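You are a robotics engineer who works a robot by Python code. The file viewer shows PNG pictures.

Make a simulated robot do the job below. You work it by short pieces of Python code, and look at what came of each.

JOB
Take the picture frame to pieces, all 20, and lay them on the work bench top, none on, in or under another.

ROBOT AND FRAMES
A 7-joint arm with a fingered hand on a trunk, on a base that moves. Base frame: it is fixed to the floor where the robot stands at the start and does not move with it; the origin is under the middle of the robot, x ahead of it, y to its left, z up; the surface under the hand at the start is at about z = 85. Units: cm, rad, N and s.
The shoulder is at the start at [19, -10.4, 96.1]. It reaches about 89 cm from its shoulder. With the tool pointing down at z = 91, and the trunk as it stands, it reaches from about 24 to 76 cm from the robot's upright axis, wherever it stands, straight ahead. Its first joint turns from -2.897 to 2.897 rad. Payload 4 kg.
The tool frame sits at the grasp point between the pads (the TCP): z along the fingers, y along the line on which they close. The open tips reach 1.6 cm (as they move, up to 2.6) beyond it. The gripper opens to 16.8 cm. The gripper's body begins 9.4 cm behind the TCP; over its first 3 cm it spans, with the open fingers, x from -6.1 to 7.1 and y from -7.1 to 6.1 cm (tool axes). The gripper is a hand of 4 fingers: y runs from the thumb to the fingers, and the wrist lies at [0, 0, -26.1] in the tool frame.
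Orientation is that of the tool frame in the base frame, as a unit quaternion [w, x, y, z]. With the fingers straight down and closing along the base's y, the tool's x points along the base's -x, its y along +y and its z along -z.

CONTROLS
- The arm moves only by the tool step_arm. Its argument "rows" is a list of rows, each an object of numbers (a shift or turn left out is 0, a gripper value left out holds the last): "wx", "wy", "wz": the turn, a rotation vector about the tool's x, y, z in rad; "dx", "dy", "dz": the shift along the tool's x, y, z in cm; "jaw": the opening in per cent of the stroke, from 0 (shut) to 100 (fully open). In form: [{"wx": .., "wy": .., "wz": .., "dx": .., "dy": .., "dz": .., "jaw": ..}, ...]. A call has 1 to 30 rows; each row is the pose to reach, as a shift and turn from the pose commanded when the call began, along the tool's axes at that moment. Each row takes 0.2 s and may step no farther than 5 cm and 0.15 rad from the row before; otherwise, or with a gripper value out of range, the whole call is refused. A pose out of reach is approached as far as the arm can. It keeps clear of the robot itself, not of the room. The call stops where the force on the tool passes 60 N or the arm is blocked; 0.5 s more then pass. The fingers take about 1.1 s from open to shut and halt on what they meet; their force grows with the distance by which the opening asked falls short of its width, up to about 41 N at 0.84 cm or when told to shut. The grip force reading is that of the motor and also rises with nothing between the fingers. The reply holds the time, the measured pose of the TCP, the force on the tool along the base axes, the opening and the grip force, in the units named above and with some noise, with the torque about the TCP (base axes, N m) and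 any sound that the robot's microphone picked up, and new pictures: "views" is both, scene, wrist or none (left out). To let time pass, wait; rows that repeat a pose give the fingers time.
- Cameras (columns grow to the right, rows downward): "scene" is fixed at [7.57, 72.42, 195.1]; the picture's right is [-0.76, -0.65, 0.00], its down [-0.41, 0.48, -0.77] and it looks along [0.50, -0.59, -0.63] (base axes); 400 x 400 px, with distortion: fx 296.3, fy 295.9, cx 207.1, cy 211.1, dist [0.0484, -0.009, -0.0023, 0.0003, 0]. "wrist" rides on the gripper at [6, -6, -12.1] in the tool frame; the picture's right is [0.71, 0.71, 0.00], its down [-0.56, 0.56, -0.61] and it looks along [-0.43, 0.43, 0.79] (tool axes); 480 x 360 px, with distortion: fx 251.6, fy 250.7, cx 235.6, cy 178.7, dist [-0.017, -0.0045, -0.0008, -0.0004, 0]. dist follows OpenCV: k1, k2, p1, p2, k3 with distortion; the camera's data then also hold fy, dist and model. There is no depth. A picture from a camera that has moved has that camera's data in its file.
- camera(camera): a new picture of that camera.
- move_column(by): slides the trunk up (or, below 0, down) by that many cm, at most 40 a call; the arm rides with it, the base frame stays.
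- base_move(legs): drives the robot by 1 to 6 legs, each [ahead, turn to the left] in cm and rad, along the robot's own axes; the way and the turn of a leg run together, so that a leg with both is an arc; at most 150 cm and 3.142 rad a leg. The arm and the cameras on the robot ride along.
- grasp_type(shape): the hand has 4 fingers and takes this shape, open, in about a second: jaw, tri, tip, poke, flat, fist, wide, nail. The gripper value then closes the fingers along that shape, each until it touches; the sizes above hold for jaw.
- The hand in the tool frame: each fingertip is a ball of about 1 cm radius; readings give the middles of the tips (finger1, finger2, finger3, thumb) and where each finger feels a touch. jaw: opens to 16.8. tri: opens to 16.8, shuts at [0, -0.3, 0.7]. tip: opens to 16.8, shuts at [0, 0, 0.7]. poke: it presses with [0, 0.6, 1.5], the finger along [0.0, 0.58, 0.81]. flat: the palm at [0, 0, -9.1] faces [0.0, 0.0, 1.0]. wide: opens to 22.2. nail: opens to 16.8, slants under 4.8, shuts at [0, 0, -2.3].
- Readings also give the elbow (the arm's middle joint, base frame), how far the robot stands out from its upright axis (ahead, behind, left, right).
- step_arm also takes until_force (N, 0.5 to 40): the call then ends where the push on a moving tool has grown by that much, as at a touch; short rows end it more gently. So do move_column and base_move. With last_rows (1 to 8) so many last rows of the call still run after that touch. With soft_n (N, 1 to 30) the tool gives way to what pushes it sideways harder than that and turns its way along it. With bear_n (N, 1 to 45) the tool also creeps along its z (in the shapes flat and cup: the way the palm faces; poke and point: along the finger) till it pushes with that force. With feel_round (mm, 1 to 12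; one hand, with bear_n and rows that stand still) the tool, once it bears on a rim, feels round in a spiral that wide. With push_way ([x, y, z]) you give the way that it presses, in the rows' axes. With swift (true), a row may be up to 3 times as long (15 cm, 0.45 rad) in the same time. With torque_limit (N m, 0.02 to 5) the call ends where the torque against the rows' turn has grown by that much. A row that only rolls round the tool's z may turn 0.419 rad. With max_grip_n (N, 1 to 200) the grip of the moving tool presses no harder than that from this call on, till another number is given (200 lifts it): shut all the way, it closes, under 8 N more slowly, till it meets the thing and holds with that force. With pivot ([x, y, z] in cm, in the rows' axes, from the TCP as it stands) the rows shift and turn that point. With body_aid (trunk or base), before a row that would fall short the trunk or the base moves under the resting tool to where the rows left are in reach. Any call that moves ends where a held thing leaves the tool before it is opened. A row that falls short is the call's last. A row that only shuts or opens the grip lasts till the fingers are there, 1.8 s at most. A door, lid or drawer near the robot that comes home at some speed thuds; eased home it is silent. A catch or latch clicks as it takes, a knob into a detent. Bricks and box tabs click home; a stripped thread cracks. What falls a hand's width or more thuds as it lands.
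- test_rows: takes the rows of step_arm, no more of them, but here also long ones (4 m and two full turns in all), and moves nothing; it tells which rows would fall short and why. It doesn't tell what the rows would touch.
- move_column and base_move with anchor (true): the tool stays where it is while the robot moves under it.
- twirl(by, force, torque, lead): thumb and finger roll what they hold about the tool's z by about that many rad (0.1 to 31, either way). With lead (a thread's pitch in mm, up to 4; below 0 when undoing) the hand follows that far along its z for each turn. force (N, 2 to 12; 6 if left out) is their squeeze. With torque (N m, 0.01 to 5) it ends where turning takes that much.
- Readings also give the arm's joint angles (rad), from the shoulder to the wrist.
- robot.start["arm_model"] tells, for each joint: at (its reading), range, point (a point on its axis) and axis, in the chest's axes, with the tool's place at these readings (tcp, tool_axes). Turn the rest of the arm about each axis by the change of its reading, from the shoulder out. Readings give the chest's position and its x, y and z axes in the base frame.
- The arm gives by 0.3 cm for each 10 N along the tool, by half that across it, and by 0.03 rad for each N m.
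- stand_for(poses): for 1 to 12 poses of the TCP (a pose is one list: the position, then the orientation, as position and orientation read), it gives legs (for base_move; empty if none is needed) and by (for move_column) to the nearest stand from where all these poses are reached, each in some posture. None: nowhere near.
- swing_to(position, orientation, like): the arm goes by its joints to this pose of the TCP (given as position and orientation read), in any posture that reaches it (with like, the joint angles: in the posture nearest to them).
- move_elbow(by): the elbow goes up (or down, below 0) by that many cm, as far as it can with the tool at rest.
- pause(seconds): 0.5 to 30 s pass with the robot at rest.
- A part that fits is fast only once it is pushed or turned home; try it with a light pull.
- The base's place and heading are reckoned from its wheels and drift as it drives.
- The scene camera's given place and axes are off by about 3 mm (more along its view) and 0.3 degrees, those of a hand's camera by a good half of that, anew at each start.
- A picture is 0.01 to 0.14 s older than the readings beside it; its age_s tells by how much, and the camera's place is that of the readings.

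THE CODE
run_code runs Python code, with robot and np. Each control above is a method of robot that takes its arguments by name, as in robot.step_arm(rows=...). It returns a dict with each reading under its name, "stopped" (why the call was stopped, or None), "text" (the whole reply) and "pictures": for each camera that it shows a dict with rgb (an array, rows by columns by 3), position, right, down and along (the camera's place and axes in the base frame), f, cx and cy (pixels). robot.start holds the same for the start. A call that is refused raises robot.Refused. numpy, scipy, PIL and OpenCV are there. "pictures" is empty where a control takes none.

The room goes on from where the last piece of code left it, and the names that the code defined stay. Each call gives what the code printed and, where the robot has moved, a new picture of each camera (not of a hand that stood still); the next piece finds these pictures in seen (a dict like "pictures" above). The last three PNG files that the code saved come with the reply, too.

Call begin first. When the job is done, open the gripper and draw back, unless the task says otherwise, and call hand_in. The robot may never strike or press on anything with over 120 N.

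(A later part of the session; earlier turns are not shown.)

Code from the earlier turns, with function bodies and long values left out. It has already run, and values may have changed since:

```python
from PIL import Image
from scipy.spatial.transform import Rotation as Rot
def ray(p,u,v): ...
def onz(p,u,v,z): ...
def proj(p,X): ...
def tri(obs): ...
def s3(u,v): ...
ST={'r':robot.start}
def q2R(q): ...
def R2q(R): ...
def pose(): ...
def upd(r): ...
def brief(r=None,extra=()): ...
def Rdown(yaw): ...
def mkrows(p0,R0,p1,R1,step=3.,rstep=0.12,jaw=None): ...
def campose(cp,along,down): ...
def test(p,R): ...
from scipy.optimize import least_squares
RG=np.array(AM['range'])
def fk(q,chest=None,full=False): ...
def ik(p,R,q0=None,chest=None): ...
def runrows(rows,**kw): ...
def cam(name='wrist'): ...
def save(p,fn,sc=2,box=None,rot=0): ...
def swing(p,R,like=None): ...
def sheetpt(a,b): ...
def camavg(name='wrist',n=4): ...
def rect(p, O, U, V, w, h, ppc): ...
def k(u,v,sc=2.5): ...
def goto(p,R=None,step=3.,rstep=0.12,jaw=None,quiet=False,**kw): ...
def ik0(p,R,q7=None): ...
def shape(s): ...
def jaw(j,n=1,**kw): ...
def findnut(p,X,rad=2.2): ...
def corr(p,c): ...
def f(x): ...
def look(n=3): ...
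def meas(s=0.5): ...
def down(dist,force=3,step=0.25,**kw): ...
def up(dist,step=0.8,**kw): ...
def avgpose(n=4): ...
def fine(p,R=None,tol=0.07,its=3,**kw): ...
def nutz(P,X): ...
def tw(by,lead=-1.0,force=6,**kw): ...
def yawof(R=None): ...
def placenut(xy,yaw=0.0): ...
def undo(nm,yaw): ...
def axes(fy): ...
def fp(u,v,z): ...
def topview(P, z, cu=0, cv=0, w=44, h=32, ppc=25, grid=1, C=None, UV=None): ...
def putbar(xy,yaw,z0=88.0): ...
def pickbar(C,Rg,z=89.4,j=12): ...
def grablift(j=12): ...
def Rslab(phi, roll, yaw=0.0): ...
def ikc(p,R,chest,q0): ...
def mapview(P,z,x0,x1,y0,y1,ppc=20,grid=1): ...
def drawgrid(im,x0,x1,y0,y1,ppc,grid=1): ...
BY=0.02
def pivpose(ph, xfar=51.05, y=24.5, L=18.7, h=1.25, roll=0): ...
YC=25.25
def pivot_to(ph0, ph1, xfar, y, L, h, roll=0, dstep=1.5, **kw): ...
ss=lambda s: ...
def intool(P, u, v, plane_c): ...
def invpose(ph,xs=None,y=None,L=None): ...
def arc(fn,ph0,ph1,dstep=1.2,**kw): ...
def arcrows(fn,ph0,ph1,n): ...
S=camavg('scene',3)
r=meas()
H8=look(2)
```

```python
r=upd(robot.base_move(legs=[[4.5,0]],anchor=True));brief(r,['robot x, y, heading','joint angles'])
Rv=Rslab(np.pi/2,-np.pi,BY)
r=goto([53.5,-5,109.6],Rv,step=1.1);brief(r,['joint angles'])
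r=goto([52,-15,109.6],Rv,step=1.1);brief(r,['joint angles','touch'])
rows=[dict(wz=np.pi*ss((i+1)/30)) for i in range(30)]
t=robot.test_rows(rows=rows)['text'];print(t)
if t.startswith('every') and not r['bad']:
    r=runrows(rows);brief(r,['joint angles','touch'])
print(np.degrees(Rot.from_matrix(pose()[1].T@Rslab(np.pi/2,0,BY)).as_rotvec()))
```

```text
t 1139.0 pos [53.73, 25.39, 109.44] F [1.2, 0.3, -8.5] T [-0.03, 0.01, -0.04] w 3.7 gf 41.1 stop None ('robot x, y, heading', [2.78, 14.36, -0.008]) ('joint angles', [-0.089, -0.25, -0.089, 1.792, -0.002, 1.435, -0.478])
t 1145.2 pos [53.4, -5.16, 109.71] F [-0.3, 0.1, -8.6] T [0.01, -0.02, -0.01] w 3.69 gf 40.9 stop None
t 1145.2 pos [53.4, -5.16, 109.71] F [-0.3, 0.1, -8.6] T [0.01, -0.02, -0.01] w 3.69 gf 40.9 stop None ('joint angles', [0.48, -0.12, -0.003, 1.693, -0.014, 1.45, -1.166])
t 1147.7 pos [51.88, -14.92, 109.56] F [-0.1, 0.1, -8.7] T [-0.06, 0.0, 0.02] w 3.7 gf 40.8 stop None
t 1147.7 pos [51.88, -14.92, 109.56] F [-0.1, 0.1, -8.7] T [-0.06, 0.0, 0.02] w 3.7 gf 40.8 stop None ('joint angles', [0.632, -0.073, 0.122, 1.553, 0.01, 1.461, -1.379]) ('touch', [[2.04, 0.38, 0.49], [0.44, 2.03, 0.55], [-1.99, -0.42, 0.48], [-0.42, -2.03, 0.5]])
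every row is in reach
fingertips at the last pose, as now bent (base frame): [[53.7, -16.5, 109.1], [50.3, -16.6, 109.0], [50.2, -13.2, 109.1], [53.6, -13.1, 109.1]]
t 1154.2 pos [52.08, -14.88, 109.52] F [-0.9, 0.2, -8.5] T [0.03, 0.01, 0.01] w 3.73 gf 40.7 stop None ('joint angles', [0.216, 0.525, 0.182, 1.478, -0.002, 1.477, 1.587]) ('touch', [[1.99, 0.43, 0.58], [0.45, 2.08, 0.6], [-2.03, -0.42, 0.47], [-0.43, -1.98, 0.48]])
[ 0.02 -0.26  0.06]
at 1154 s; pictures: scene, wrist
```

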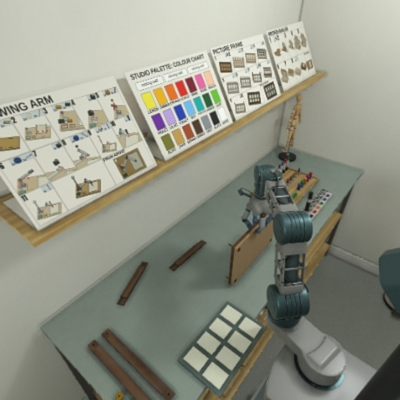

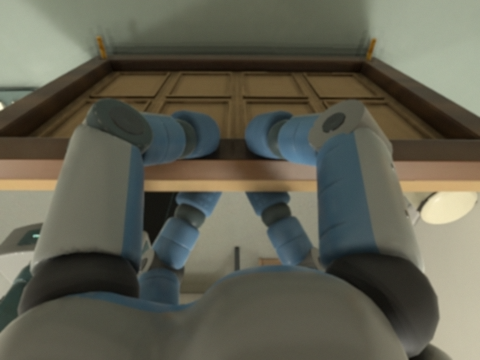

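```python
YB=-15.;XF=55.6
def dnpose(ph): return pivpose(ph,XF,YB,23.2,1.25,0)
def ikj(p,R,chest,q0):
    def f(q):
        a,b=fk(q,chest); return np.r_[a-p,30*Rot.from_matrix(b.T@R).as_rotvec(),0.3*q[1],0.02*(q-q0)]
    s=least_squares(f,np.clip(q0,RG[:,0]+.06,RG[:,1]-.06),bounds=(RG[:,0]+0.05,RG[:,1]-0.05))
    return s.x,np.linalg.norm(s.fun[:6])
q=np.array(ST['r']['joint angles'])
for ph,bx,cz in ((80,3,110),(70,3,110),(60,3,110),(70,-10,110),(70,-15,110),(55,-15,110),(55,-30,110),(55,-30,100),(40,-30,110),(40,-42,110),(40,-42,98),(20,-42,98),(20,-50,98),(0,-50,98),(0,-50,88),(0,-55,92)):
    p,R=dnpose(np.radians(ph));q,e=ikj(p,R,[bx,14.4,cz],q);print(ph,bx,cz,q,round(e,2))
```

```text
80 3 110 [ 0.68  0.    0.02  1.76 -0.33  1.21  1.96] 0.0
70 3 110 [ 0.83  0.   -0.2   2.06 -0.49  0.99  1.94] 0.0
60 3 110 [ 1.02  0.   -0.35  2.33 -0.65  0.77  1.85] 0.0
70 -10 110 [ 0.64 -0.    0.18  1.64 -0.41  1.01  2.07] 0.0
70 -15 110 [ 0.59 -0.    0.35  1.41 -0.41  1.06  2.13] 0.0
55 -15 110 [ 0.73  0.    0.05  2.02 -0.49  0.55  1.96] 0.0
55 -30 110 [ 0.56 -0.    0.5   1.38 -0.42  0.69  2.14] 0.0
55 -30 100 [ 0.58 -0.    0.55  0.94 -0.68  1.02  2.44] 0.0
40 -30 110 [ 0.67  0.    0.35  1.96 -0.52  0.09  1.91] 0.0
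40 -42 110 [ 0.54 -0.    0.68  1.39 -0.44  0.25  2.08] 0.0
40 -42 98 [ 0.55 -0.    0.59  1.11 -0.53  0.59  2.27] 0.0
20 -42 98 [ 0.65  0.    0.5   1.83 -0.66 -0.26  1.89] 0.0
20 -50 98 [ 0.56 -0.    0.71  1.45 -0.56 -0.15  2.04] 0.0
0 -50 98 [ 0.63 -0.    1.13  1.46 -0.98 -0.74  1.57] 0.0
0 -50 88 [ 0.62  0.    0.82  1.59 -0.85 -0.63  1.76] 0.0
0 -55 92 [ 0.57  0.    1.04  1.3  -0.76 -0.61  1.86] 0.0
at 1154 s; pictures: none, as the robot has not moved
```

```python
p,R=dnpose(np.radians(82));print(p)
goto(p+[0,0,1.0],R,step=0.4,rstep=0.025)
goto(p,R,step=0.25);r=meas();brief(r,['mean force','joint angles'])
r=arc(dnpose,82,70,dstep=1.0);r=meas();brief(r,['mean force','joint angles'])
r=upd(robot.base_move(legs=[[-18,0]],anchor=True));brief(r,['robot x, y, heading','joint angles'])
goto(*dnpose(np.radians(68)),step=0.3,rstep=0.02,quiet=True)
r=arc(dnpose,68,55,dstep=1.0);r=meas();brief(r,['mean force','joint angles'])
r=upd(robot.base_move(legs=[[-18,0]],anchor=True));brief(r,['robot x, y, heading','joint angles'])
goto(*dnpose(np.radians(53)),step=0.3,rstep=0.02,quiet=True)
r=arc(dnpose,53,35,dstep=1.0);r=meas();brief(r,['mean force','joint angles','touch'])
```

```text
[ 53.61 -15.   108.15]
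t 1156.1 pos [53.57, -15.1, 109.28] F [0.1, 0.4, -8.3] T [0.06, 0.13, -0.02] w 3.73 gf 40.9 stop None
t 1157.6 pos [53.5, -15.13, 108.08] F [0.0, -0.1, -8.8] T [0.03, 0.1, -0.02] w 3.73 gf 40.8 stop None
t 1158.1 pos [53.5, -15.12, 108.09] F [-0.8, 1.5, -8.2] T [0.01, 0.14, -0.01] w 3.73 gf 40.9 stop None ('mean force', [-0.54, -0.38, -8.76]) ('joint angles', [0.26, 0.585, 0.136, 1.593, -0.4, 1.3, 1.876])
t 1161.5 pos [48.8, -14.92, 107.26] F [-0.2, 0.3, -7.7] T [0.06, 0.22, 0.01] w 3.68 gf 40.8 stop None ('mean force', [0.12, 0.18, -7.09]) ('joint angles', [0.365, 0.766, -0.112, 1.967, -0.667, 1.035, 1.813])
t 1166.4 pos [48.52, -14.97, 107.27] F [0.4, 0.3, -7.0] T [0.07, 0.22, 0.01] w 3.73 gf 40.8 stop None ('robot x, y, heading', [-15.84, 14.84, -0.018]) ('joint angles', [0.284, 0.435, 0.394, 1.323, -0.536, 1.098, 2.122])
t 1170.9 pos [43.25, -15.03, 104.8] F [-0.8, 0.0, -4.6] T [-0.08, 0.15, 0.01] w 3.69 gf 41.2 stop None ('mean force', [-0.59, 0.21, -5.26]) ('joint angles', [0.291, 0.674, 0.131, 1.895, -0.642, 0.641, 1.873])
t 1175.8 pos [42.86, -15.16, 104.69] F [-0.8, 0.4, -5.3] T [-0.03, 0.15, 0.04] w 3.73 gf 41.0 stop None ('robot x, y, heading', [-33.89, 14.88, -0.008]) ('joint angles', [0.307, 0.316, 0.677, 1.073, -0.529, 0.812, 2.196])
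t 1181.3 pos [37.29, -15.05, 99.34] F [-0.7, -1.0, -3.5] T [-0.14, 0.05, -0.02] w 3.74 gf 41.0 stop None ('mean force', [-0.3, -0.68, -4.17]) ('joint angles', [0.251, 0.609, 0.508, 1.833, -0.693, 0.054, 1.782]) ('touch', [[2.02, 0.44, 0.49], [0.47, 2.04, 0.67], [-2.03, -0.41, 0.48], [-0.41, -1.99, 0.44]])
at 1181 s; pictures: scene, wrist
```

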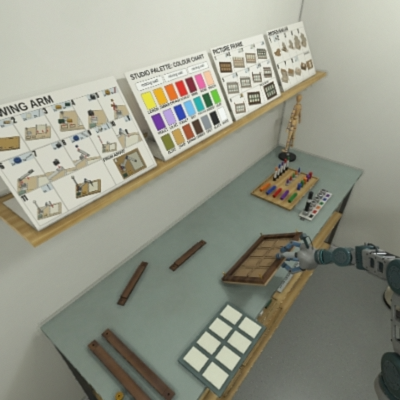

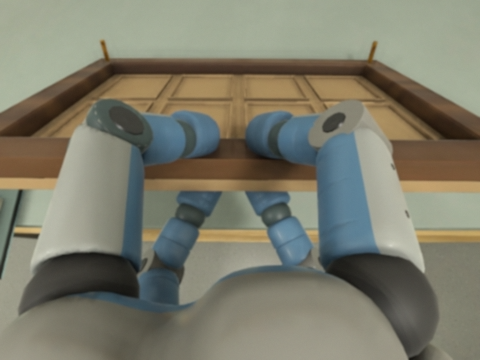

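```python
r=upd(robot.base_move(legs=[[-16,0]],anchor=True));brief(r,['robot x, y, heading','joint angles'])
goto(*dnpose(np.radians(33)),step=0.3,rstep=0.02,quiet=True)
r=arc(dnpose,33,20,dstep=1.0);brief(r,['joint angles'])
r=upd(robot.move_column(by=-18,anchor=True));brief(r,['chest position','joint angles'])
t=robot.test_rows(rows=arcrows(dnpose,20,0,20))['text'];print(t)
H8=look(2)
Image.fromarray(mapview(H8,85,26,44,-35,5,20)).save('e.png')
```

```text
t 1185.8 pos [37.17, -15.4, 99.42] F [-0.7, -0.1, -4.1] T [-0.12, 0.11, 0.07] w 3.74 gf 40.5 stop None ('robot x, y, heading', [-50.23, 15.21, -0.019]) ('joint angles', [0.3, 0.281, 0.97, 0.977, -0.517, 0.293, 2.135])
t 1190.5 pos [34.15, -14.99, 93.96] F [0.7, 0.9, -4.1] T [-0.21, -0.02, 0.05] w 3.74 gf 40.9 stop None ('joint angles', [0.265, 0.426, 1.028, 1.349, -0.707, -0.271, 1.836])
t 1193.8 pos [34.2, -14.98, 94.01] F [0.8, -0.3, -5.2] T [-0.15, 0.01, -0.01] w 3.71 gf 41.3 stop None ('chest position', [-50.14, 15.02, 91.52]) ('joint angles', [0.267, 0.417, 0.668, 1.283, -0.672, 0.056, 2.108])
every row is in reach
fingertips at the last pose, as now bent (base frame): [[32.8, -16.7, 87.9], [32.9, -16.7, 84.5], [32.7, -13.3, 84.5], [32.7, -13.3, 87.9]]
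at 1194 s; pictures: scene, wrist, e.png
```

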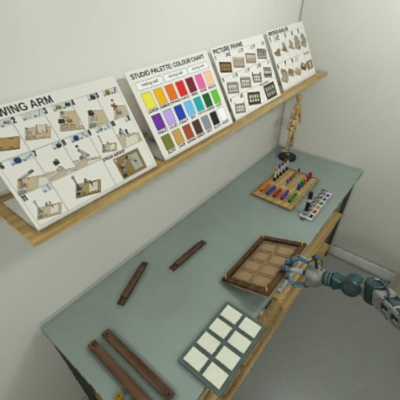

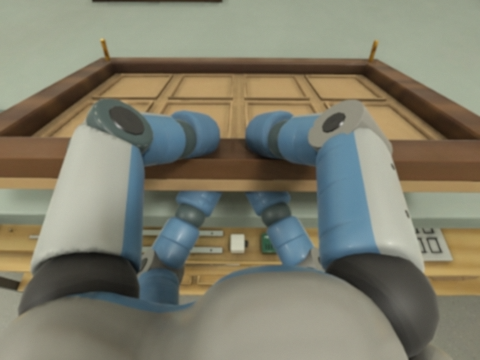

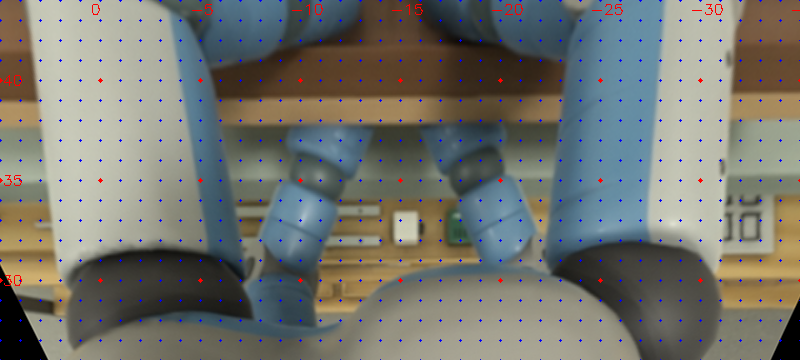

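```python
r=arc(dnpose,20,2,dstep=0.8);r=meas();brief(r,['mean force','joint angles'])
ph=2
while ph>-2 and r['mean force'][2]<-1.8:
    arc(dnpose,ph,ph-0.5,dstep=0.25);ph-=0.5;r=meas();brief(r,['mean force'])
print(ph)
jaw(0,3,max_grip_n=10)
for j in (24,32,42): r=jaw(j,2)
brief(r,['touch'])
r=runrows([dict(dz=-0.7*i) for i in range(1,11)],until_force=3);brief(r,['joint angles'])
```

```text
t 1199.4 pos [32.37, -15.09, 87.15] F [-1.1, 0.8, -3.5] T [-0.14, 0.02, -0.03] w 3.72 gf 41.2 stop None ('mean force', [-0.73, 0.88, -4.23]) ('joint angles', [0.274, 0.492, 0.916, 1.497, -0.974, -0.517, 1.688])
t 1201.6 pos [32.21, -14.9, 86.87] F [0.5, -1.2, -3.6] T [-0.13, -0.08, -0.07] w 3.72 gf 40.8 stop None ('mean force', [0.9, -1.42, -4.47])
t 1203.8 pos [32.33, -14.93, 86.68] F [-0.8, 1.2, -4.1] T [-0.17, -0.06, -0.07] w 3.72 gf 41.3 stop None ('mean force', [-1.41, 0.74, -3.97])
t 1205.2 pos [32.29, -15.01, 86.39] F [0.2, 0.8, -4.3] T [-0.23, -0.08, -0.04] w 3.73 gf 41.1 stop None ('mean force', [-0.15, 1.28, -4.23])
t 1206.6 pos [32.34, -15.02, 86.28] F [-0.6, 0.2, -2.1] T [-0.19, -0.09, -0.02] w 3.73 gf 40.7 stop None ('mean force', [-1.41, 1.17, -3.4])
t 1208.0 pos [32.21, -14.94, 86.23] F [-1.1, 0.5, -3.3] T [-0.17, -0.03, 0.0] w 3.73 gf 40.8 stop None ('mean force', [-1.22, 0.87, -3.02])
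t 1209.4 pos [32.21, -14.94, 86.22] F [0.0, 1.2, 2.9] T [-0.15, 0.0, -0.01] w 3.73 gf 41.3 stop None ('mean force', [0.0, 0.11, 2.71])
-1.0
t 1213.5 pos [32.18, -14.82, 86.11] F [0.1, -0.3, 0.5] T [0.06, 0.01, 0.01] w 6.97 gf 0.0 stop None ('touch', None)
t 1216.9 pos [25.2, -15.17, 85.68] F [0.2, -0.5, -0.2] T [0.0, 0.02, 0.04] w 6.98 gf 0.1 stop None ('joint angles', [0.321, 0.593, 0.922, 1.759, -1.285, -0.555, 1.325])
at 1217 s; pictures: scene, wrist
```

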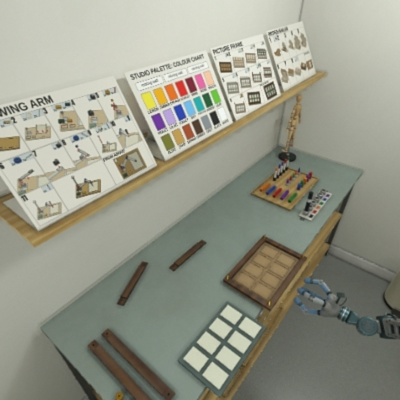

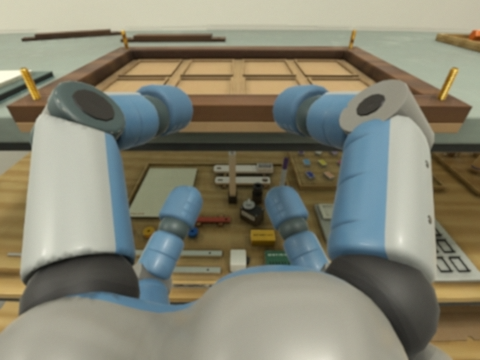

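```python
r=upd(robot.base_move(legs=[[-10,0]]));brief(r,['robot x, y, heading'])
r=upd(robot.move_column(by=18.5));brief(r,['chest position'])
bx,by_,hd=ST['r']['robot x, y, heading']
pt=np.array([bx+45,by_-5,104.]);Rt=Rdown(0)
qb,e=ikc(pt,Rt,ST['r']['chest position'],np.array([0.3,-0.3,0,2,0,1.2,-1]));print(qb,e)
qa=np.array(ST['r']['joint angles'])
for s in np.linspace(0,1,6):
    a_,b_,pts=fk(qa+(qb-qa)*s,full=True);print(a_,pts[3],pts[5])
swing(pt,Rt,qb)
hd=ST['r']['robot x, y, heading'][2]
r=upd(robot.base_move(legs=[[0,-hd+0.0],[50,0]],until_force=10));brief(r,['robot x, y, heading'])
```

```text
t 1218.2 pos [15.27, -14.88, 85.85] F [0.1, 0.5, -0.5] T [0.02, 0.0, -0.01] w 6.98 gf 0.1 stop None ('robot x, y, heading', [-60.22, 14.94, -0.021])
t 1221.2 pos [15.3, -14.99, 104.32] F [-0.2, 1.1, 1.0] T [0.02, 0.03, 0.01] w 6.98 gf 0.2 stop None ('chest position', [-60.16, 15.17, 109.78])
[ 0.42 -0.51 -0.3   2.2   0.    1.24 -1.49] 0.00010777350631492017
[ 15.23 -15.02 104.23] [-24.79  -8.83 122.93] [-10.84 -15.58 103.76]
[ 16.4   -2.03 101.93] [-24.33  -3.46 128.07] [ -7.   -10.4  109.83]
[12.04  6.05 99.55] [-26.46   1.85 132.14] [ -5.54  -4.35 115.76]
[ 4.53  9.52 99.09] [-30.88   6.   134.9 ] [ -6.62   1.65 121.3 ]
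[ -4.73  10.21 100.89] [-36.87   8.13 136.18] [-10.03   6.67 126.17]
[-15.2    9.93 104.  ] [-43.39   7.77 135.91] [-15.21   9.93 130.08]
Traceback (most recent call last):
  File "code88", line 10, in <module>
    swing(pt,Rt,qb)
    ~~~~~^^^^^^^^^^
  File "code8", line 5, in swing
    r=upd(robot.swing_to(**kw)); brief(r,['joint angles']); return r
          ~~~~~~~~~~~~~~^^^^^^
Refused: it found no way there; nothing moved
at 1221 s; pictures: scene, wrist
```

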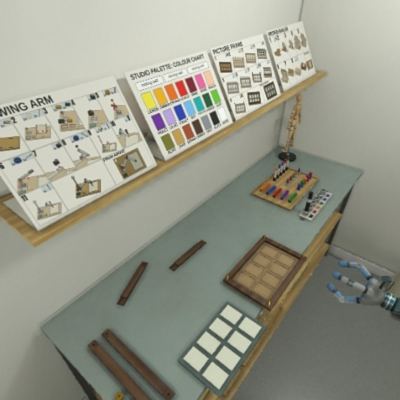

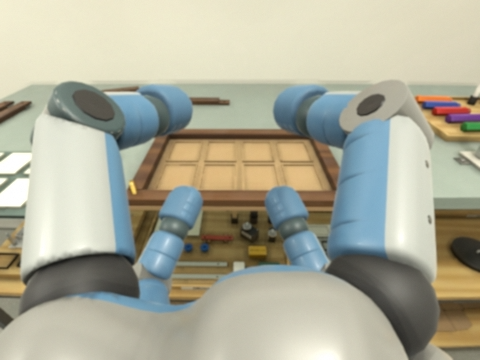

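```python
qm=qa+(qb-qa)*0.4;qm[2]-=0.12
pm,Rm=fk(qm);print(pm)
swing(pm,Rm,qm)
swing(pt,Rt,qb)
hd=ST['r']['robot x, y, heading'][2]
r=upd(robot.base_move(legs=[[0,-hd+0.0],[50,0]],until_force=10));brief(r,['robot x, y, heading'])
```

```text
[ 12.82   5.6  105.05]
t 1223.0 pos [12.83, 5.57, 105.1] F [-0.4, -0.3, 0.6] T [0.0, -0.02, 0.01] w 6.99 gf 0.0 stop None ('joint angles', [0.332, 0.192, 0.316, 1.936, -0.775, 0.168, 0.188])
t 1225.2 pos [-15.15, 9.81, 104.05] F [-0.5, 0.8, 0.3] T [-0.01, -0.02, 0.0] w 7.0 gf 0.2 stop None ('joint angles', [0.424, -0.518, -0.298, 2.204, -0.003, 1.234, -1.496])
t 1236.2 pos [35.82, 10.24, 104.01] F [0.2, 0.3, 0.2] T [0.04, 0.0, -0.02] w 7.0 gf 0.0 stop None ('robot x, y, heading', [-9.25, 14.78, -0.008])
at 1236 s; pictures: scene, wrist
```

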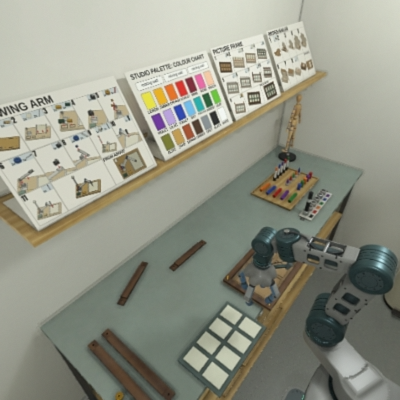

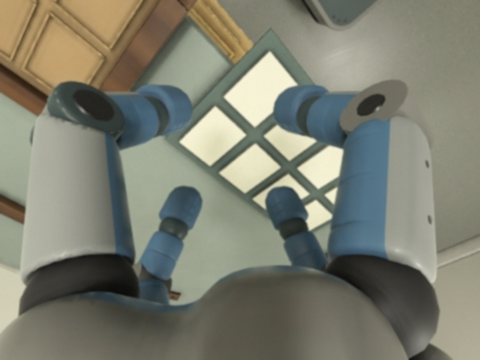

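```python
jaw(100,2)
goto([40,12,108],Rdown(0.5),quiet=True);M1=look(3)
goto([40,-2,108],Rdown(-2.1),quiet=True);M2=look(3)
goto([48,-22,106],Rdown(-2.1),quiet=True);M3=look(3);brief(extra=['joint angles'])
Image.fromarray(mapview(M1,86.3,24,56,4,48,28)).save('m1.png')
Image.fromarray(mapview(M2,87.5,26,64,-40,8,22)).save('m2.png')
Image.fromarray(mapview(M3,85,30,100,-95,-15,13,grid=5)).save('m3.png')
```

```text
t 1245.5 pos [48.11, -21.78, 106.12] F [-0.2, -0.7, -0.1] T [-0.02, -0.01, 0.0] w 16.74 gf 0.1 stop None ('joint angles', [0.555, 0.086, 0.599, 1.012, 0.005, 1.527, -0.129])
at 1245 s; pictures: scene, wrist, m1.png, m2.png, m3.png
```

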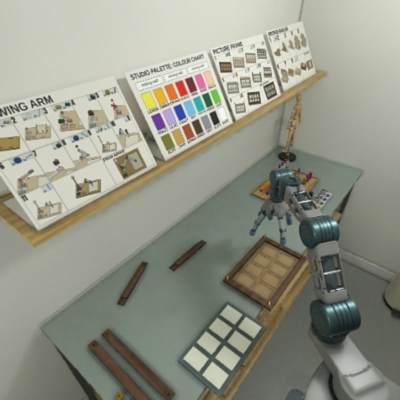

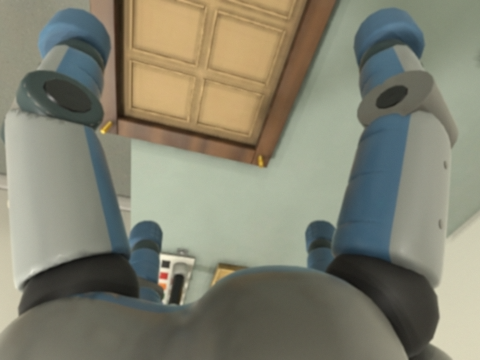

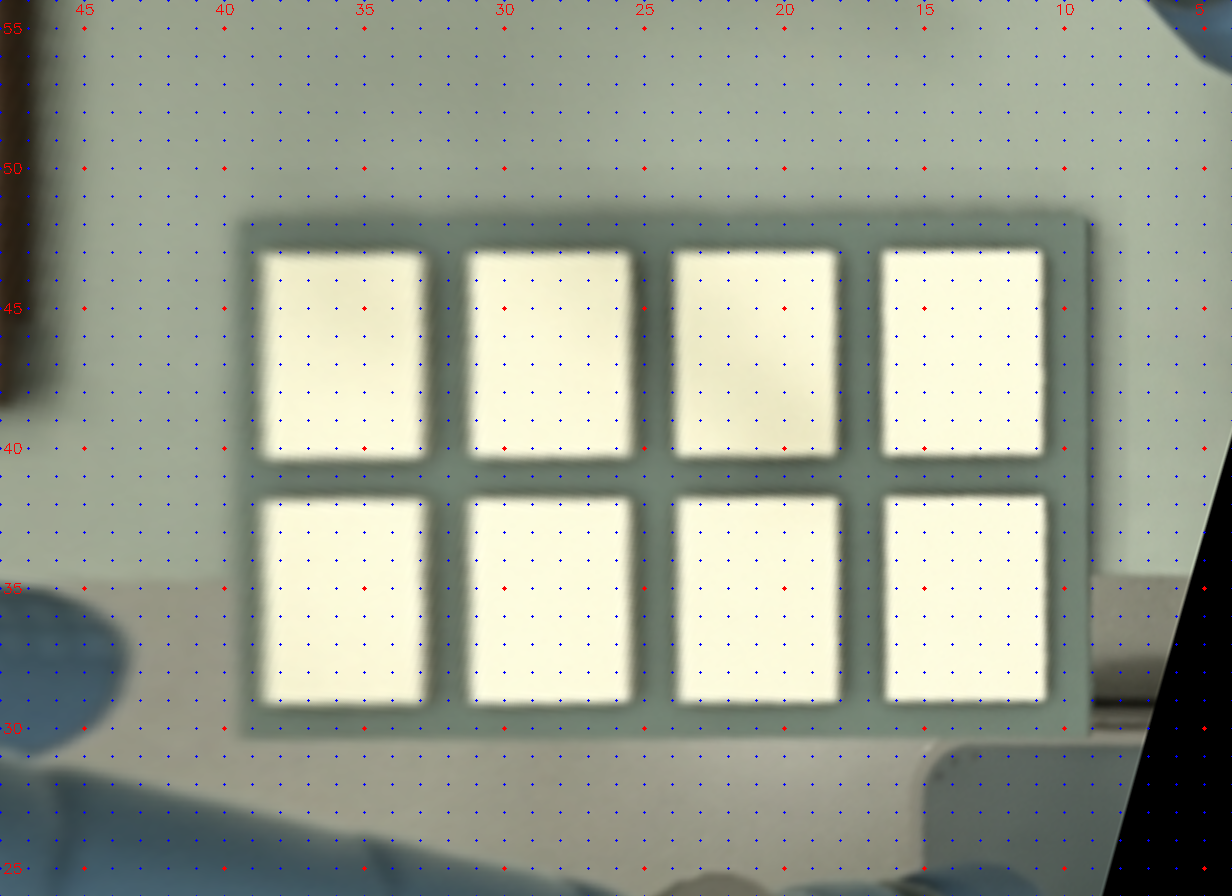

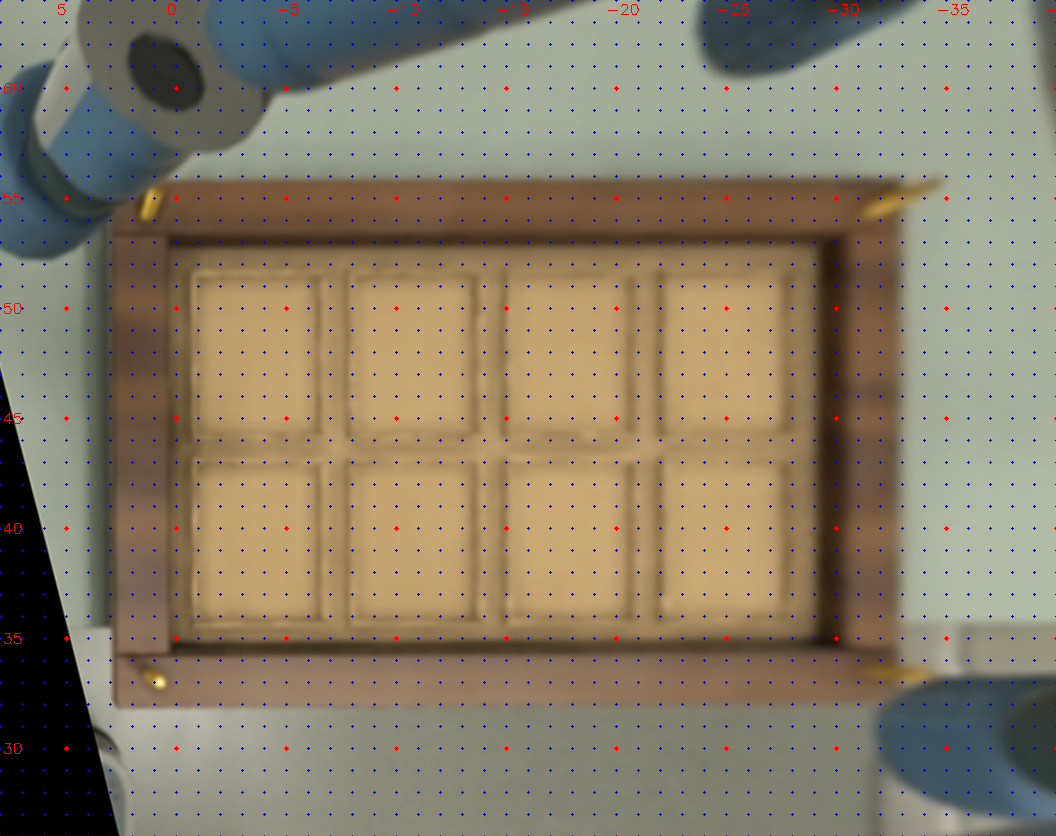

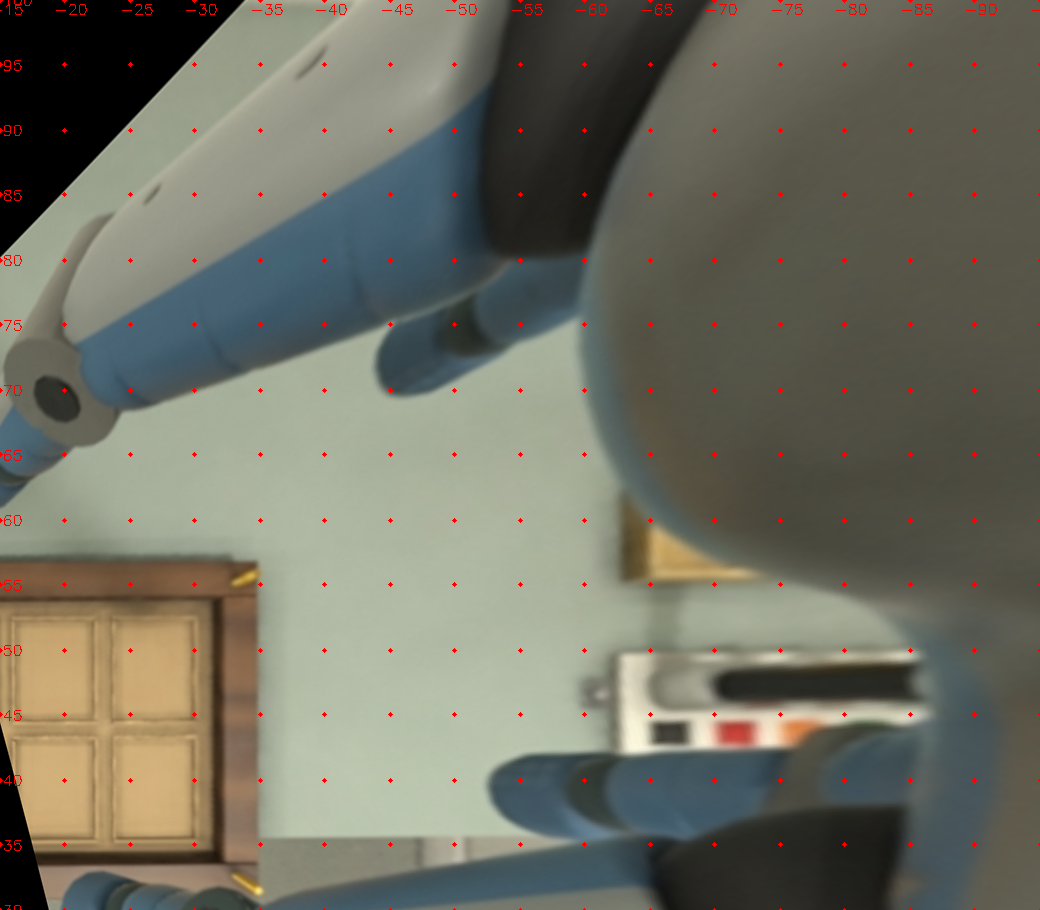

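```python
goto([36,-12,99],Rdown(-1.0),quiet=True)
goto([29.6,-15.1,96],Rdown(0),quiet=True);shape('tip');jaw(72,2)
r=goto([29.6,-15.1,91],Rdown(0),quiet=True)
r=goto([29.6,-15.1,87.7],Rdown(0),step=0.7,until_force=3)
r=goto([40,-15.1,87.7],Rdown(0),step=0.4,until_force=15);brief(r,['touch'])
r=goto(pose()[0]+[-1,0,0],step=0.5,quiet=True);up(9,1.5)
r=upd(robot.base_move(legs=[[13,0]],until_force=10));brief(r,['robot x, y, heading'])
```

```text
t 1255.2 pos [29.57, -15.09, 87.91] F [0.3, 0.3, 0.4] T [-0.02, -0.02, -0.04] w 12.37 gf 0.1 stop None
t 1257.7 pos [31.91, -15.04, 87.66] F [-6.3, -0.6, 0.1] T [0.02, 0.04, 0.07] w 11.29 gf 2.8 stop stopped in row 10: the force on the tool changed by as much as was asked; the commanded pose now lies on the row's line, as far along as the tool got
t 1257.7 pos [31.91, -15.04, 87.66] F [-6.3, -0.6, 0.1] T [0.02, 0.04, 0.07] w 11.29 gf 2.8 stop stopped in row 10: the force on the tool changed by as much as was asked; the commanded pose now lies on the row's line, as far along as the tool got ('touch', [None, [-0.83, 6.31, 0.64], None, [-0.81, -6.71, 0.6]])
t 1263.5 pos [44.13, -15.14, 96.87] F [0.6, 0.9, 0.7] T [0.0, 0.01, -0.01] w 12.25 gf 0.1 stop None ('robot x, y, heading', [3.85, 15.32, -0.008])
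at 1264 s; pictures: scene, wrist
```

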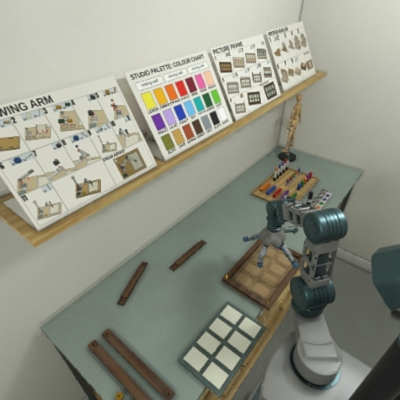

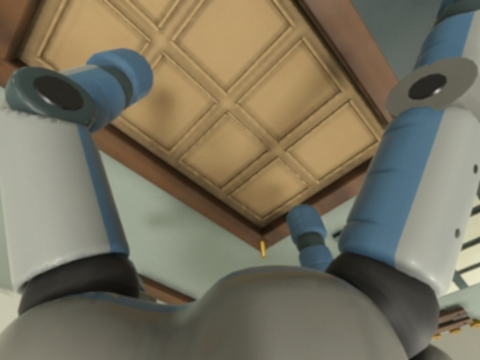

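```python
goto([38,-6,101],Rdown(-2.1),quiet=True);M2=look(3)
Image.fromarray(mapview(M2,87.5,26,60,-38,6,25)).save('m2.png')
```

```text
at 1268 s; pictures: scene, wrist, m2.png
```

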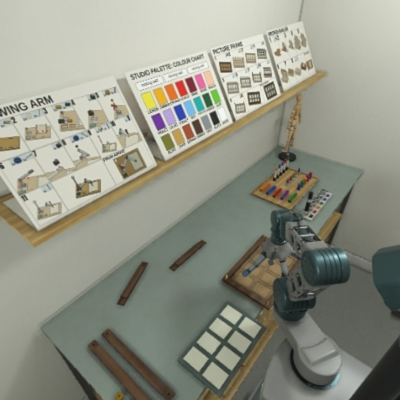

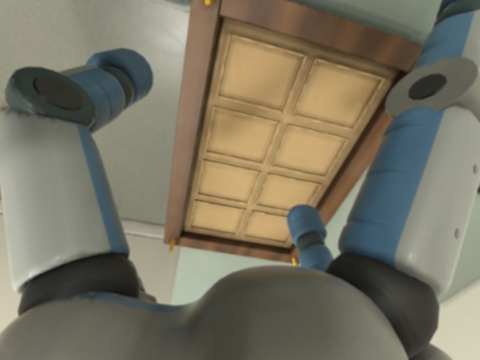

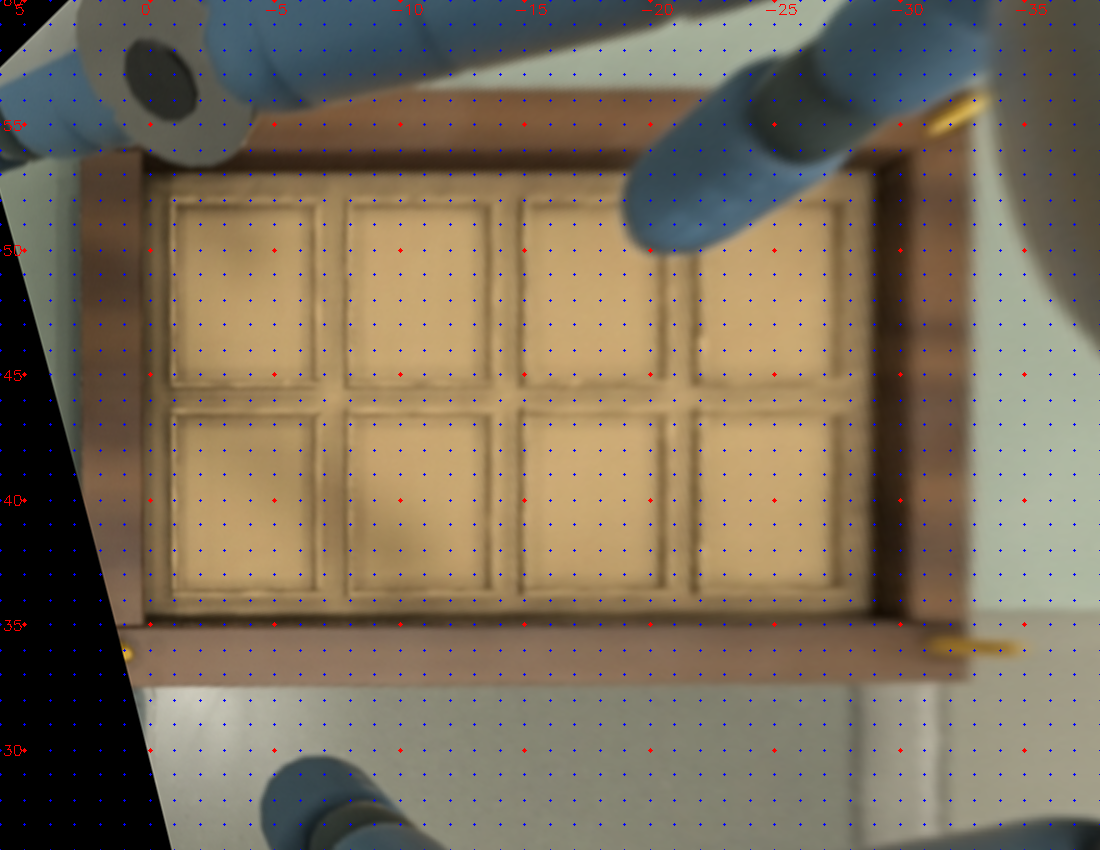

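```python
jaw(23,2)
Rg=Rdown(-np.pi/2+0.005)
goto([33.85,-15.1,92],Rg,quiet=True)
r=goto([33.85,-15.1,88.2],Rg,step=0.6,until_force=3)
r=down(0.6,2.5,0.3);brief(r,['touch'])
```

```text
t 1273.3 pos [33.69, -15.07, 88.27] F [0.1, 0.5, 0.1] T [-0.02, -0.01, 0.04] w 3.87 gf 0.0 stop None
t 1274.3 pos [33.79, -15.03, 88.05] F [-0.4, -0.8, 1.3] T [0.0, -0.02, 0.0] w 3.9 gf 0.0 stop stopped in row 2: the force on the tool changed by as much as was asked; the commanded pose now lies on the row's line, as far along as the tool got ('touch', [None, [0.09, 2.97, 1.91], None, None])
at 1274 s; pictures: scene, wrist
```

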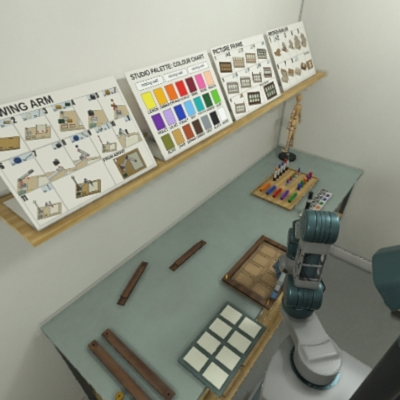

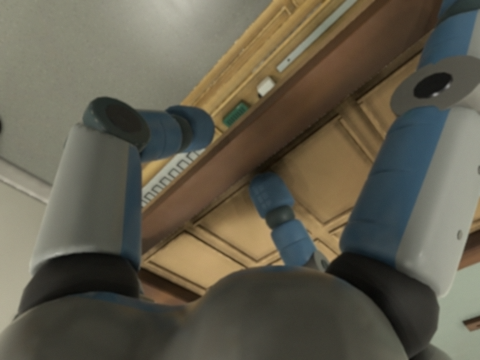

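```python
r=jaw(0,4,max_grip_n=30);brief(r,['touch'])
r=up(0.6,0.15);r=meas();brief(r,['mean force','touch'])
if r['gripper_width']>1.5:
    z=pose()[0][2]
    r=goto([40,-15.1,z],Rg,step=0.3,until_force=20);brief(r,['touch'])
```

```text
t 1276.6 pos [33.66, -15.04, 88.34] F [-0.1, 1.1, 8.9] T [0.05, 0.06, 0.0] w 2.61 gf 30.6 stop None ('touch', [[10.51, 0.0, 1.08], [-0.12, 1.46, 1.17], [-10.39, -0.01, 0.92], [-0.1, -1.2, 1.16]])
t 1278.2 pos [33.67, -15.07, 88.44] F [0.9, -2.0, -3.3] T [0.05, -0.02, -0.07] w 2.39 gf 30.0 stop None ('mean force', [0.94, -0.84, -4.38]) ('touch', [[10.22, 0.04, 1.1], [-0.1, 1.4, 1.27], [-10.14, -0.03, 1.03], [-0.11, -1.07, 1.27]])
t 1279.7 pos [33.82, -14.98, 88.48] F [-5.8, -2.4, 1.9] T [-0.01, 0.07, 0.02] w 2.16 gf 29.8 stop stopped in row 5: the held thing left the tool; the commanded pose is now the measured one
t 1279.7 pos [33.82, -14.98, 88.48] F [-5.8, -2.4, 1.9] T [-0.01, 0.07, 0.02] w 2.16 gf 29.8 stop stopped in row 5: the held thing left the tool; the commanded pose is now the measured one ('touch', [[9.93, -0.01, 1.22], None, [-9.94, 0.04, 1.17], None])
at 1280 s; pictures: scene, wrist
```

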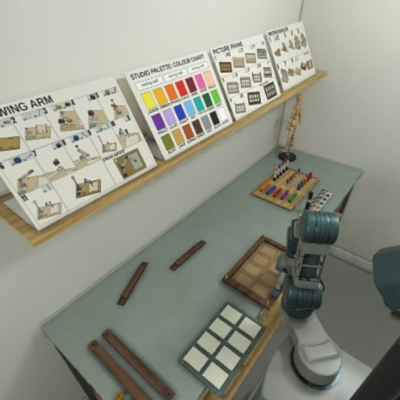

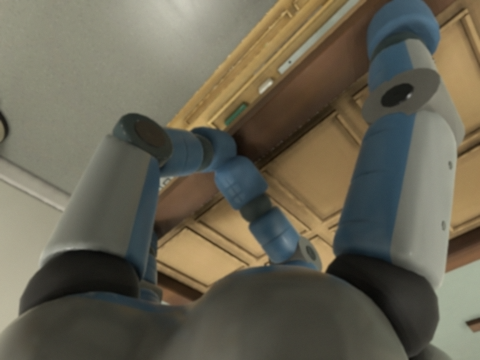

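```python
up(1.0,0.5);jaw(30,2);up(5,1.5);jaw(72,2)
goto([30.6,-15.1,94],Rdown(0),quiet=True)
r=goto([30.6,-15.1,87.6],Rdown(0),step=0.7,until_force=3)
for i in range(9):
    r=runrows([dict(dx=-0.25),dict(dx=-0.5)]);brief(r)
    if abs(r['force'][0])>16 or r['stopped']: break
```

```text
t 1292.9 pos [30.66, -15.16, 87.63] F [0.0, -0.4, -0.5] T [-0.01, -0.03, -0.05] w 12.02 gf 0.0 stop None
t 1293.5 pos [31.12, -15.24, 87.56] F [-0.2, 0.1, -0.1] T [-0.02, -0.05, 0.0] w 12.02 gf 0.1 stop None
t 1294.2 pos [31.72, -15.17, 87.74] F [0.0, 0.4, 0.6] T [0.0, 0.04, 0.02] w 12.02 gf 0.1 stop None
t 1295.0 pos [31.78, -15.22, 87.56] F [-6.4, -0.8, 1.4] T [-0.01, 0.05, 0.26] w 12.01 gf 0.1 stop None
t 1295.5 pos [31.82, -15.2, 87.58] F [-10.3, -0.6, 0.6] T [-0.02, 0.01, 0.24] w 12.01 gf 0.0 stop None
t 1296.4 pos [32.04, -15.17, 87.46] F [-21.2, -0.7, 0.9] T [0.05, 0.11, 0.45] w 12.25 gf 6.6 stop None
at 1296 s; pictures: scene, wrist
```

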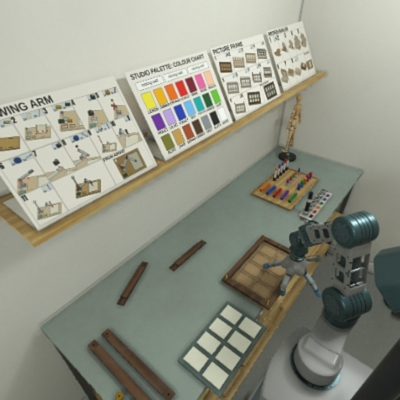

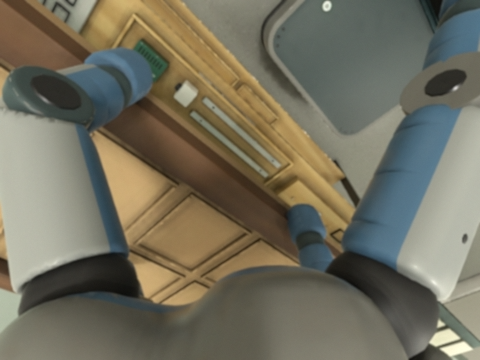

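```python
r=runrows([dict(dx=0.4*i) for i in range(1,5)]);brief(r)
r=goto([30.9,-15.1,86.7],Rdown(0),step=0.4,until_force=3)
r=goto([31.7,-15.1,86.7],Rdown(0),step=0.3)
for i in range(5):
    r=runrows([dict(dx=-0.15),dict(dx=-0.3)]);brief(r)
    if abs(r['force'][0])>8: break
for i in range(4):
    r=runrows([dict(dx=-0.12,dz=-0.12),dict(dx=-0.24,dz=-0.24)]);brief(r)
    if abs(r['force'][0])>22: break
```

```text
t 1298.1 pos [31.54, -15.28, 87.59] F [0.2, -0.4, -0.1] T [0.02, 0.02, 0.02] w 12.31 gf 0.1 stop stopped in row 4: the held thing left the tool; the commanded pose is now the measured one
t 1299.3 pos [30.92, -14.97, 86.64] F [-0.3, -0.4, -0.3] T [0.01, 0.0, 0.01] w 12.32 gf 0.1 stop None
t 1300.8 pos [31.55, -15.12, 86.73] F [0.3, 0.4, -0.2] T [-0.01, 0.0, 0.0] w 12.32 gf 0.1 stop None
t 1301.6 pos [31.8, -15.13, 86.6] F [-4.9, 1.2, -0.3] T [-0.06, 0.0, 0.1] w 12.07 gf 0.0 stop None
t 1302.5 pos [31.84, -15.12, 86.57] F [-7.8, 0.6, 1.4] T [0.01, -0.02, 0.11] w 11.85 gf 0.1 stop None
t 1303.4 pos [31.83, -15.04, 86.71] F [-12.3, 0.0, 0.2] T [0.17, 0.03, 0.15] w 12.37 gf 0.0 stop None
t 1304.2 pos [31.9, -15.09, 86.66] F [-17.8, -0.3, -4.8] T [-0.02, 0.04, 0.23] w 12.0 gf 0.1 stop None
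t 1305.1 pos [31.98, -15.12, 86.85] F [-21.4, -0.8, -6.7] T [-0.12, 0.04, 0.26] w 12.25 gf 0.1 stop None
t 1306.0 pos [32.02, -15.08, 87.05] F [-24.4, -1.0, -8.5] T [-0.13, 0.05, 0.29] w 12.05 gf 0.1 stop None
at 1306 s; pictures: scene, wrist
```

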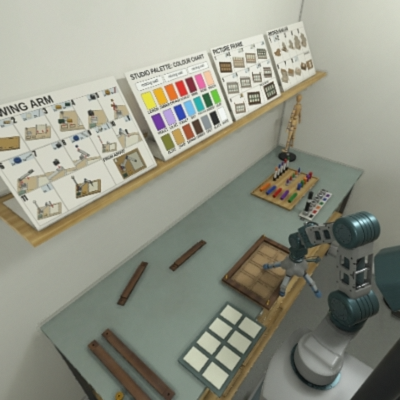

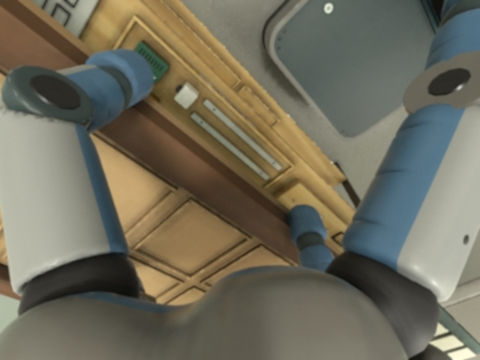

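```python
for i in range(5):
    r=runrows([dict(dx=0.02,dz=-0.12),dict(dx=0.04,dz=-0.24)]);brief(r)
    if abs(r['force'][0])<8: break
```

```text
t 1306.7 pos [31.99, -15.13, 87.14] F [-25.2, 0.5, -9.3] T [-0.11, 0.09, 0.28] w 12.06 gf 0.1 stop None
t 1307.4 pos [32.05, -15.0, 87.45] F [-23.9, -0.3, -8.0] T [-0.15, 0.18, 0.31] w 12.18 gf 0.0 stop None
t 1307.9 pos [32.04, -15.07, 87.83] F [-21.7, 0.2, -8.1] T [-0.07, 0.15, 0.24] w 12.22 gf 0.1 stop None
t 1308.5 pos [32.09, -15.04, 87.99] F [-22.6, -1.1, -8.4] T [-0.11, 0.2, 0.28] w 12.09 gf 0.1 stop None
t 1309.1 pos [32.13, -15.01, 88.58] F [-20.1, 0.3, -0.6] T [-0.15, 0.24, 0.25] w 12.01 gf 0.1 stop None
at 1309 s; pictures: scene, wrist
```

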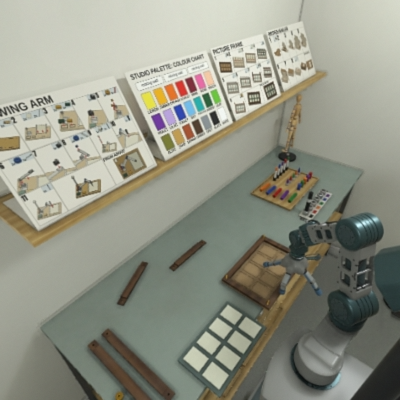

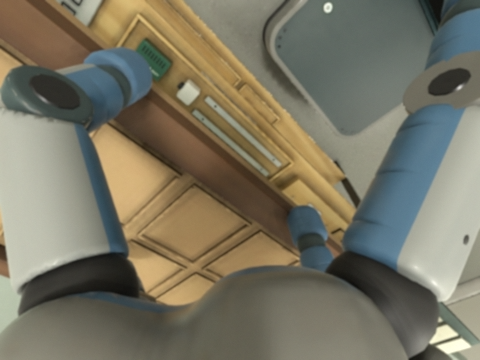

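```python
r=runrows([dict(dx=0.5*i) for i in range(1,5)]);brief(r)
goto([29.5,-15,88.5],Rdown(0),step=0.7,quiet=True)
up(10,1.5)
r=upd(robot.base_move(legs=[[-36,0]]));brief(r,['robot x, y, heading','joint angles'])
def Rpitch(th,yaw=0.): return Rot.from_rotvec([0,0,yaw]).as_matrix()@Rot.from_rotvec([0,-th,0]).as_matrix()@np.diag([-1.,1,-1])
Rh=Rpitch(np.radians(52));print(Rh[:,2])
goto([15,-15,99],Rdown(0));brief(extra=['joint angles'])
print(test([25,-15.1,92],Rh));print(ik([32.3,-15.1,84],Rh))
```

```text
t 1310.3 pos [31.22, -15.06, 88.65] F [-0.2, 0.8, 0.0] T [0.01, -0.01, 0.01] w 12.0 gf 0.1 stop None
t 1315.6 pos [-6.48, -14.94, 98.4] F [-0.6, -1.3, 0.3] T [0.0, -0.03, -0.02] w 12.0 gf 0.1 stop None ('robot x, y, heading', [-32.02, 15.22, -0.011]) ('joint angles', [1.721, -1.183, -0.145, 2.269, 0.003, 1.018, -2.122])
[ 0.79  0.   -0.62]
t 1318.4 pos [15.08, -15.22, 99.24] F [0.8, 0.4, 1.2] T [0.01, -0.02, -0.03] w 12.0 gf 0.1 stop None
t 1318.4 pos [15.08, -15.22, 99.24] F [0.8, 0.4, 1.2] T [0.01, -0.02, -0.03] w 12.0 gf 0.1 stop None ('joint angles', [1.274, -0.911, 0.312, 1.682, 0.005, 1.147, -1.948])
every row is in reach
fingertips at the last pose, as now bent (base frame): [[16.2, -15.0, 82.9], [25.4, -8.0, 91.5], [31.4, -15.0, 102.5], [25.4, -22.0, 91.5]]
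(array([ 1.52, -1.12,  0.92,  1.73, -0.34, -0.35, -1.96]), np.float64(0.0002847830569015206))
at 1318 s; pictures: scene, wrist
```

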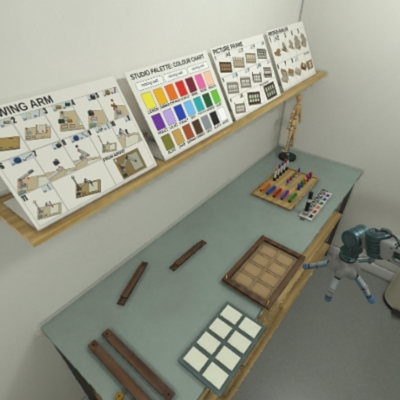

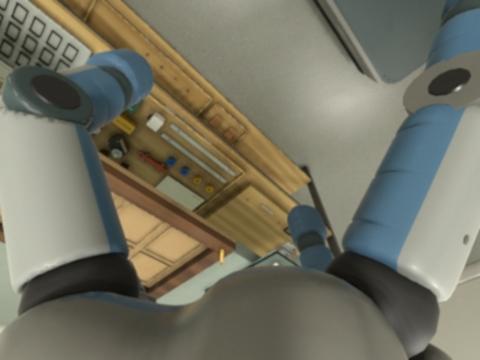

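```python
goto([25,-15.1,92],Rh,step=2,rstep=0.1)
goto([27,-15.1,83.2],Rh,step=1.5);brief(extra=['joint angles'])
H1=look(4);save(H1,'h1.png',3,rot=0,box=(40,0,440,300))
def frontview(P,x,y0,y1,z0,z1,ppc=30):
    im=rect(P,[x,y1,z1],[0,-1,0],[0,0,-1],y1-y0,z1-z0,ppc).copy()
    return drawgrid(im,z0,z1,y0,y1,ppc,1)
Image.fromarray(frontview(H1,32.85,-34,8,80,92)).save('fv.png')
```

```text
t 1320.8 pos [24.65, -14.98, 91.9] F [-0.2, -0.3, -1.3] T [0.02, -0.01, 0.03] w 12.0 gf 0.1 stop None
t 1322.6 pos [27.28, -15.02, 83.21] F [0.1, 0.6, -0.3] T [0.01, 0.01, 0.0] w 12.0 gf 0.1 stop None
t 1322.6 pos [27.28, -15.02, 83.21] F [0.1, 0.6, -0.3] T [0.01, 0.01, 0.0] w 12.0 gf 0.1 stop None ('joint angles', [1.538, -1.061, 0.859, 1.943, -0.429, -0.464, -2.087])
at 1323 s; pictures: scene, wrist, h1.png, fv.png
```

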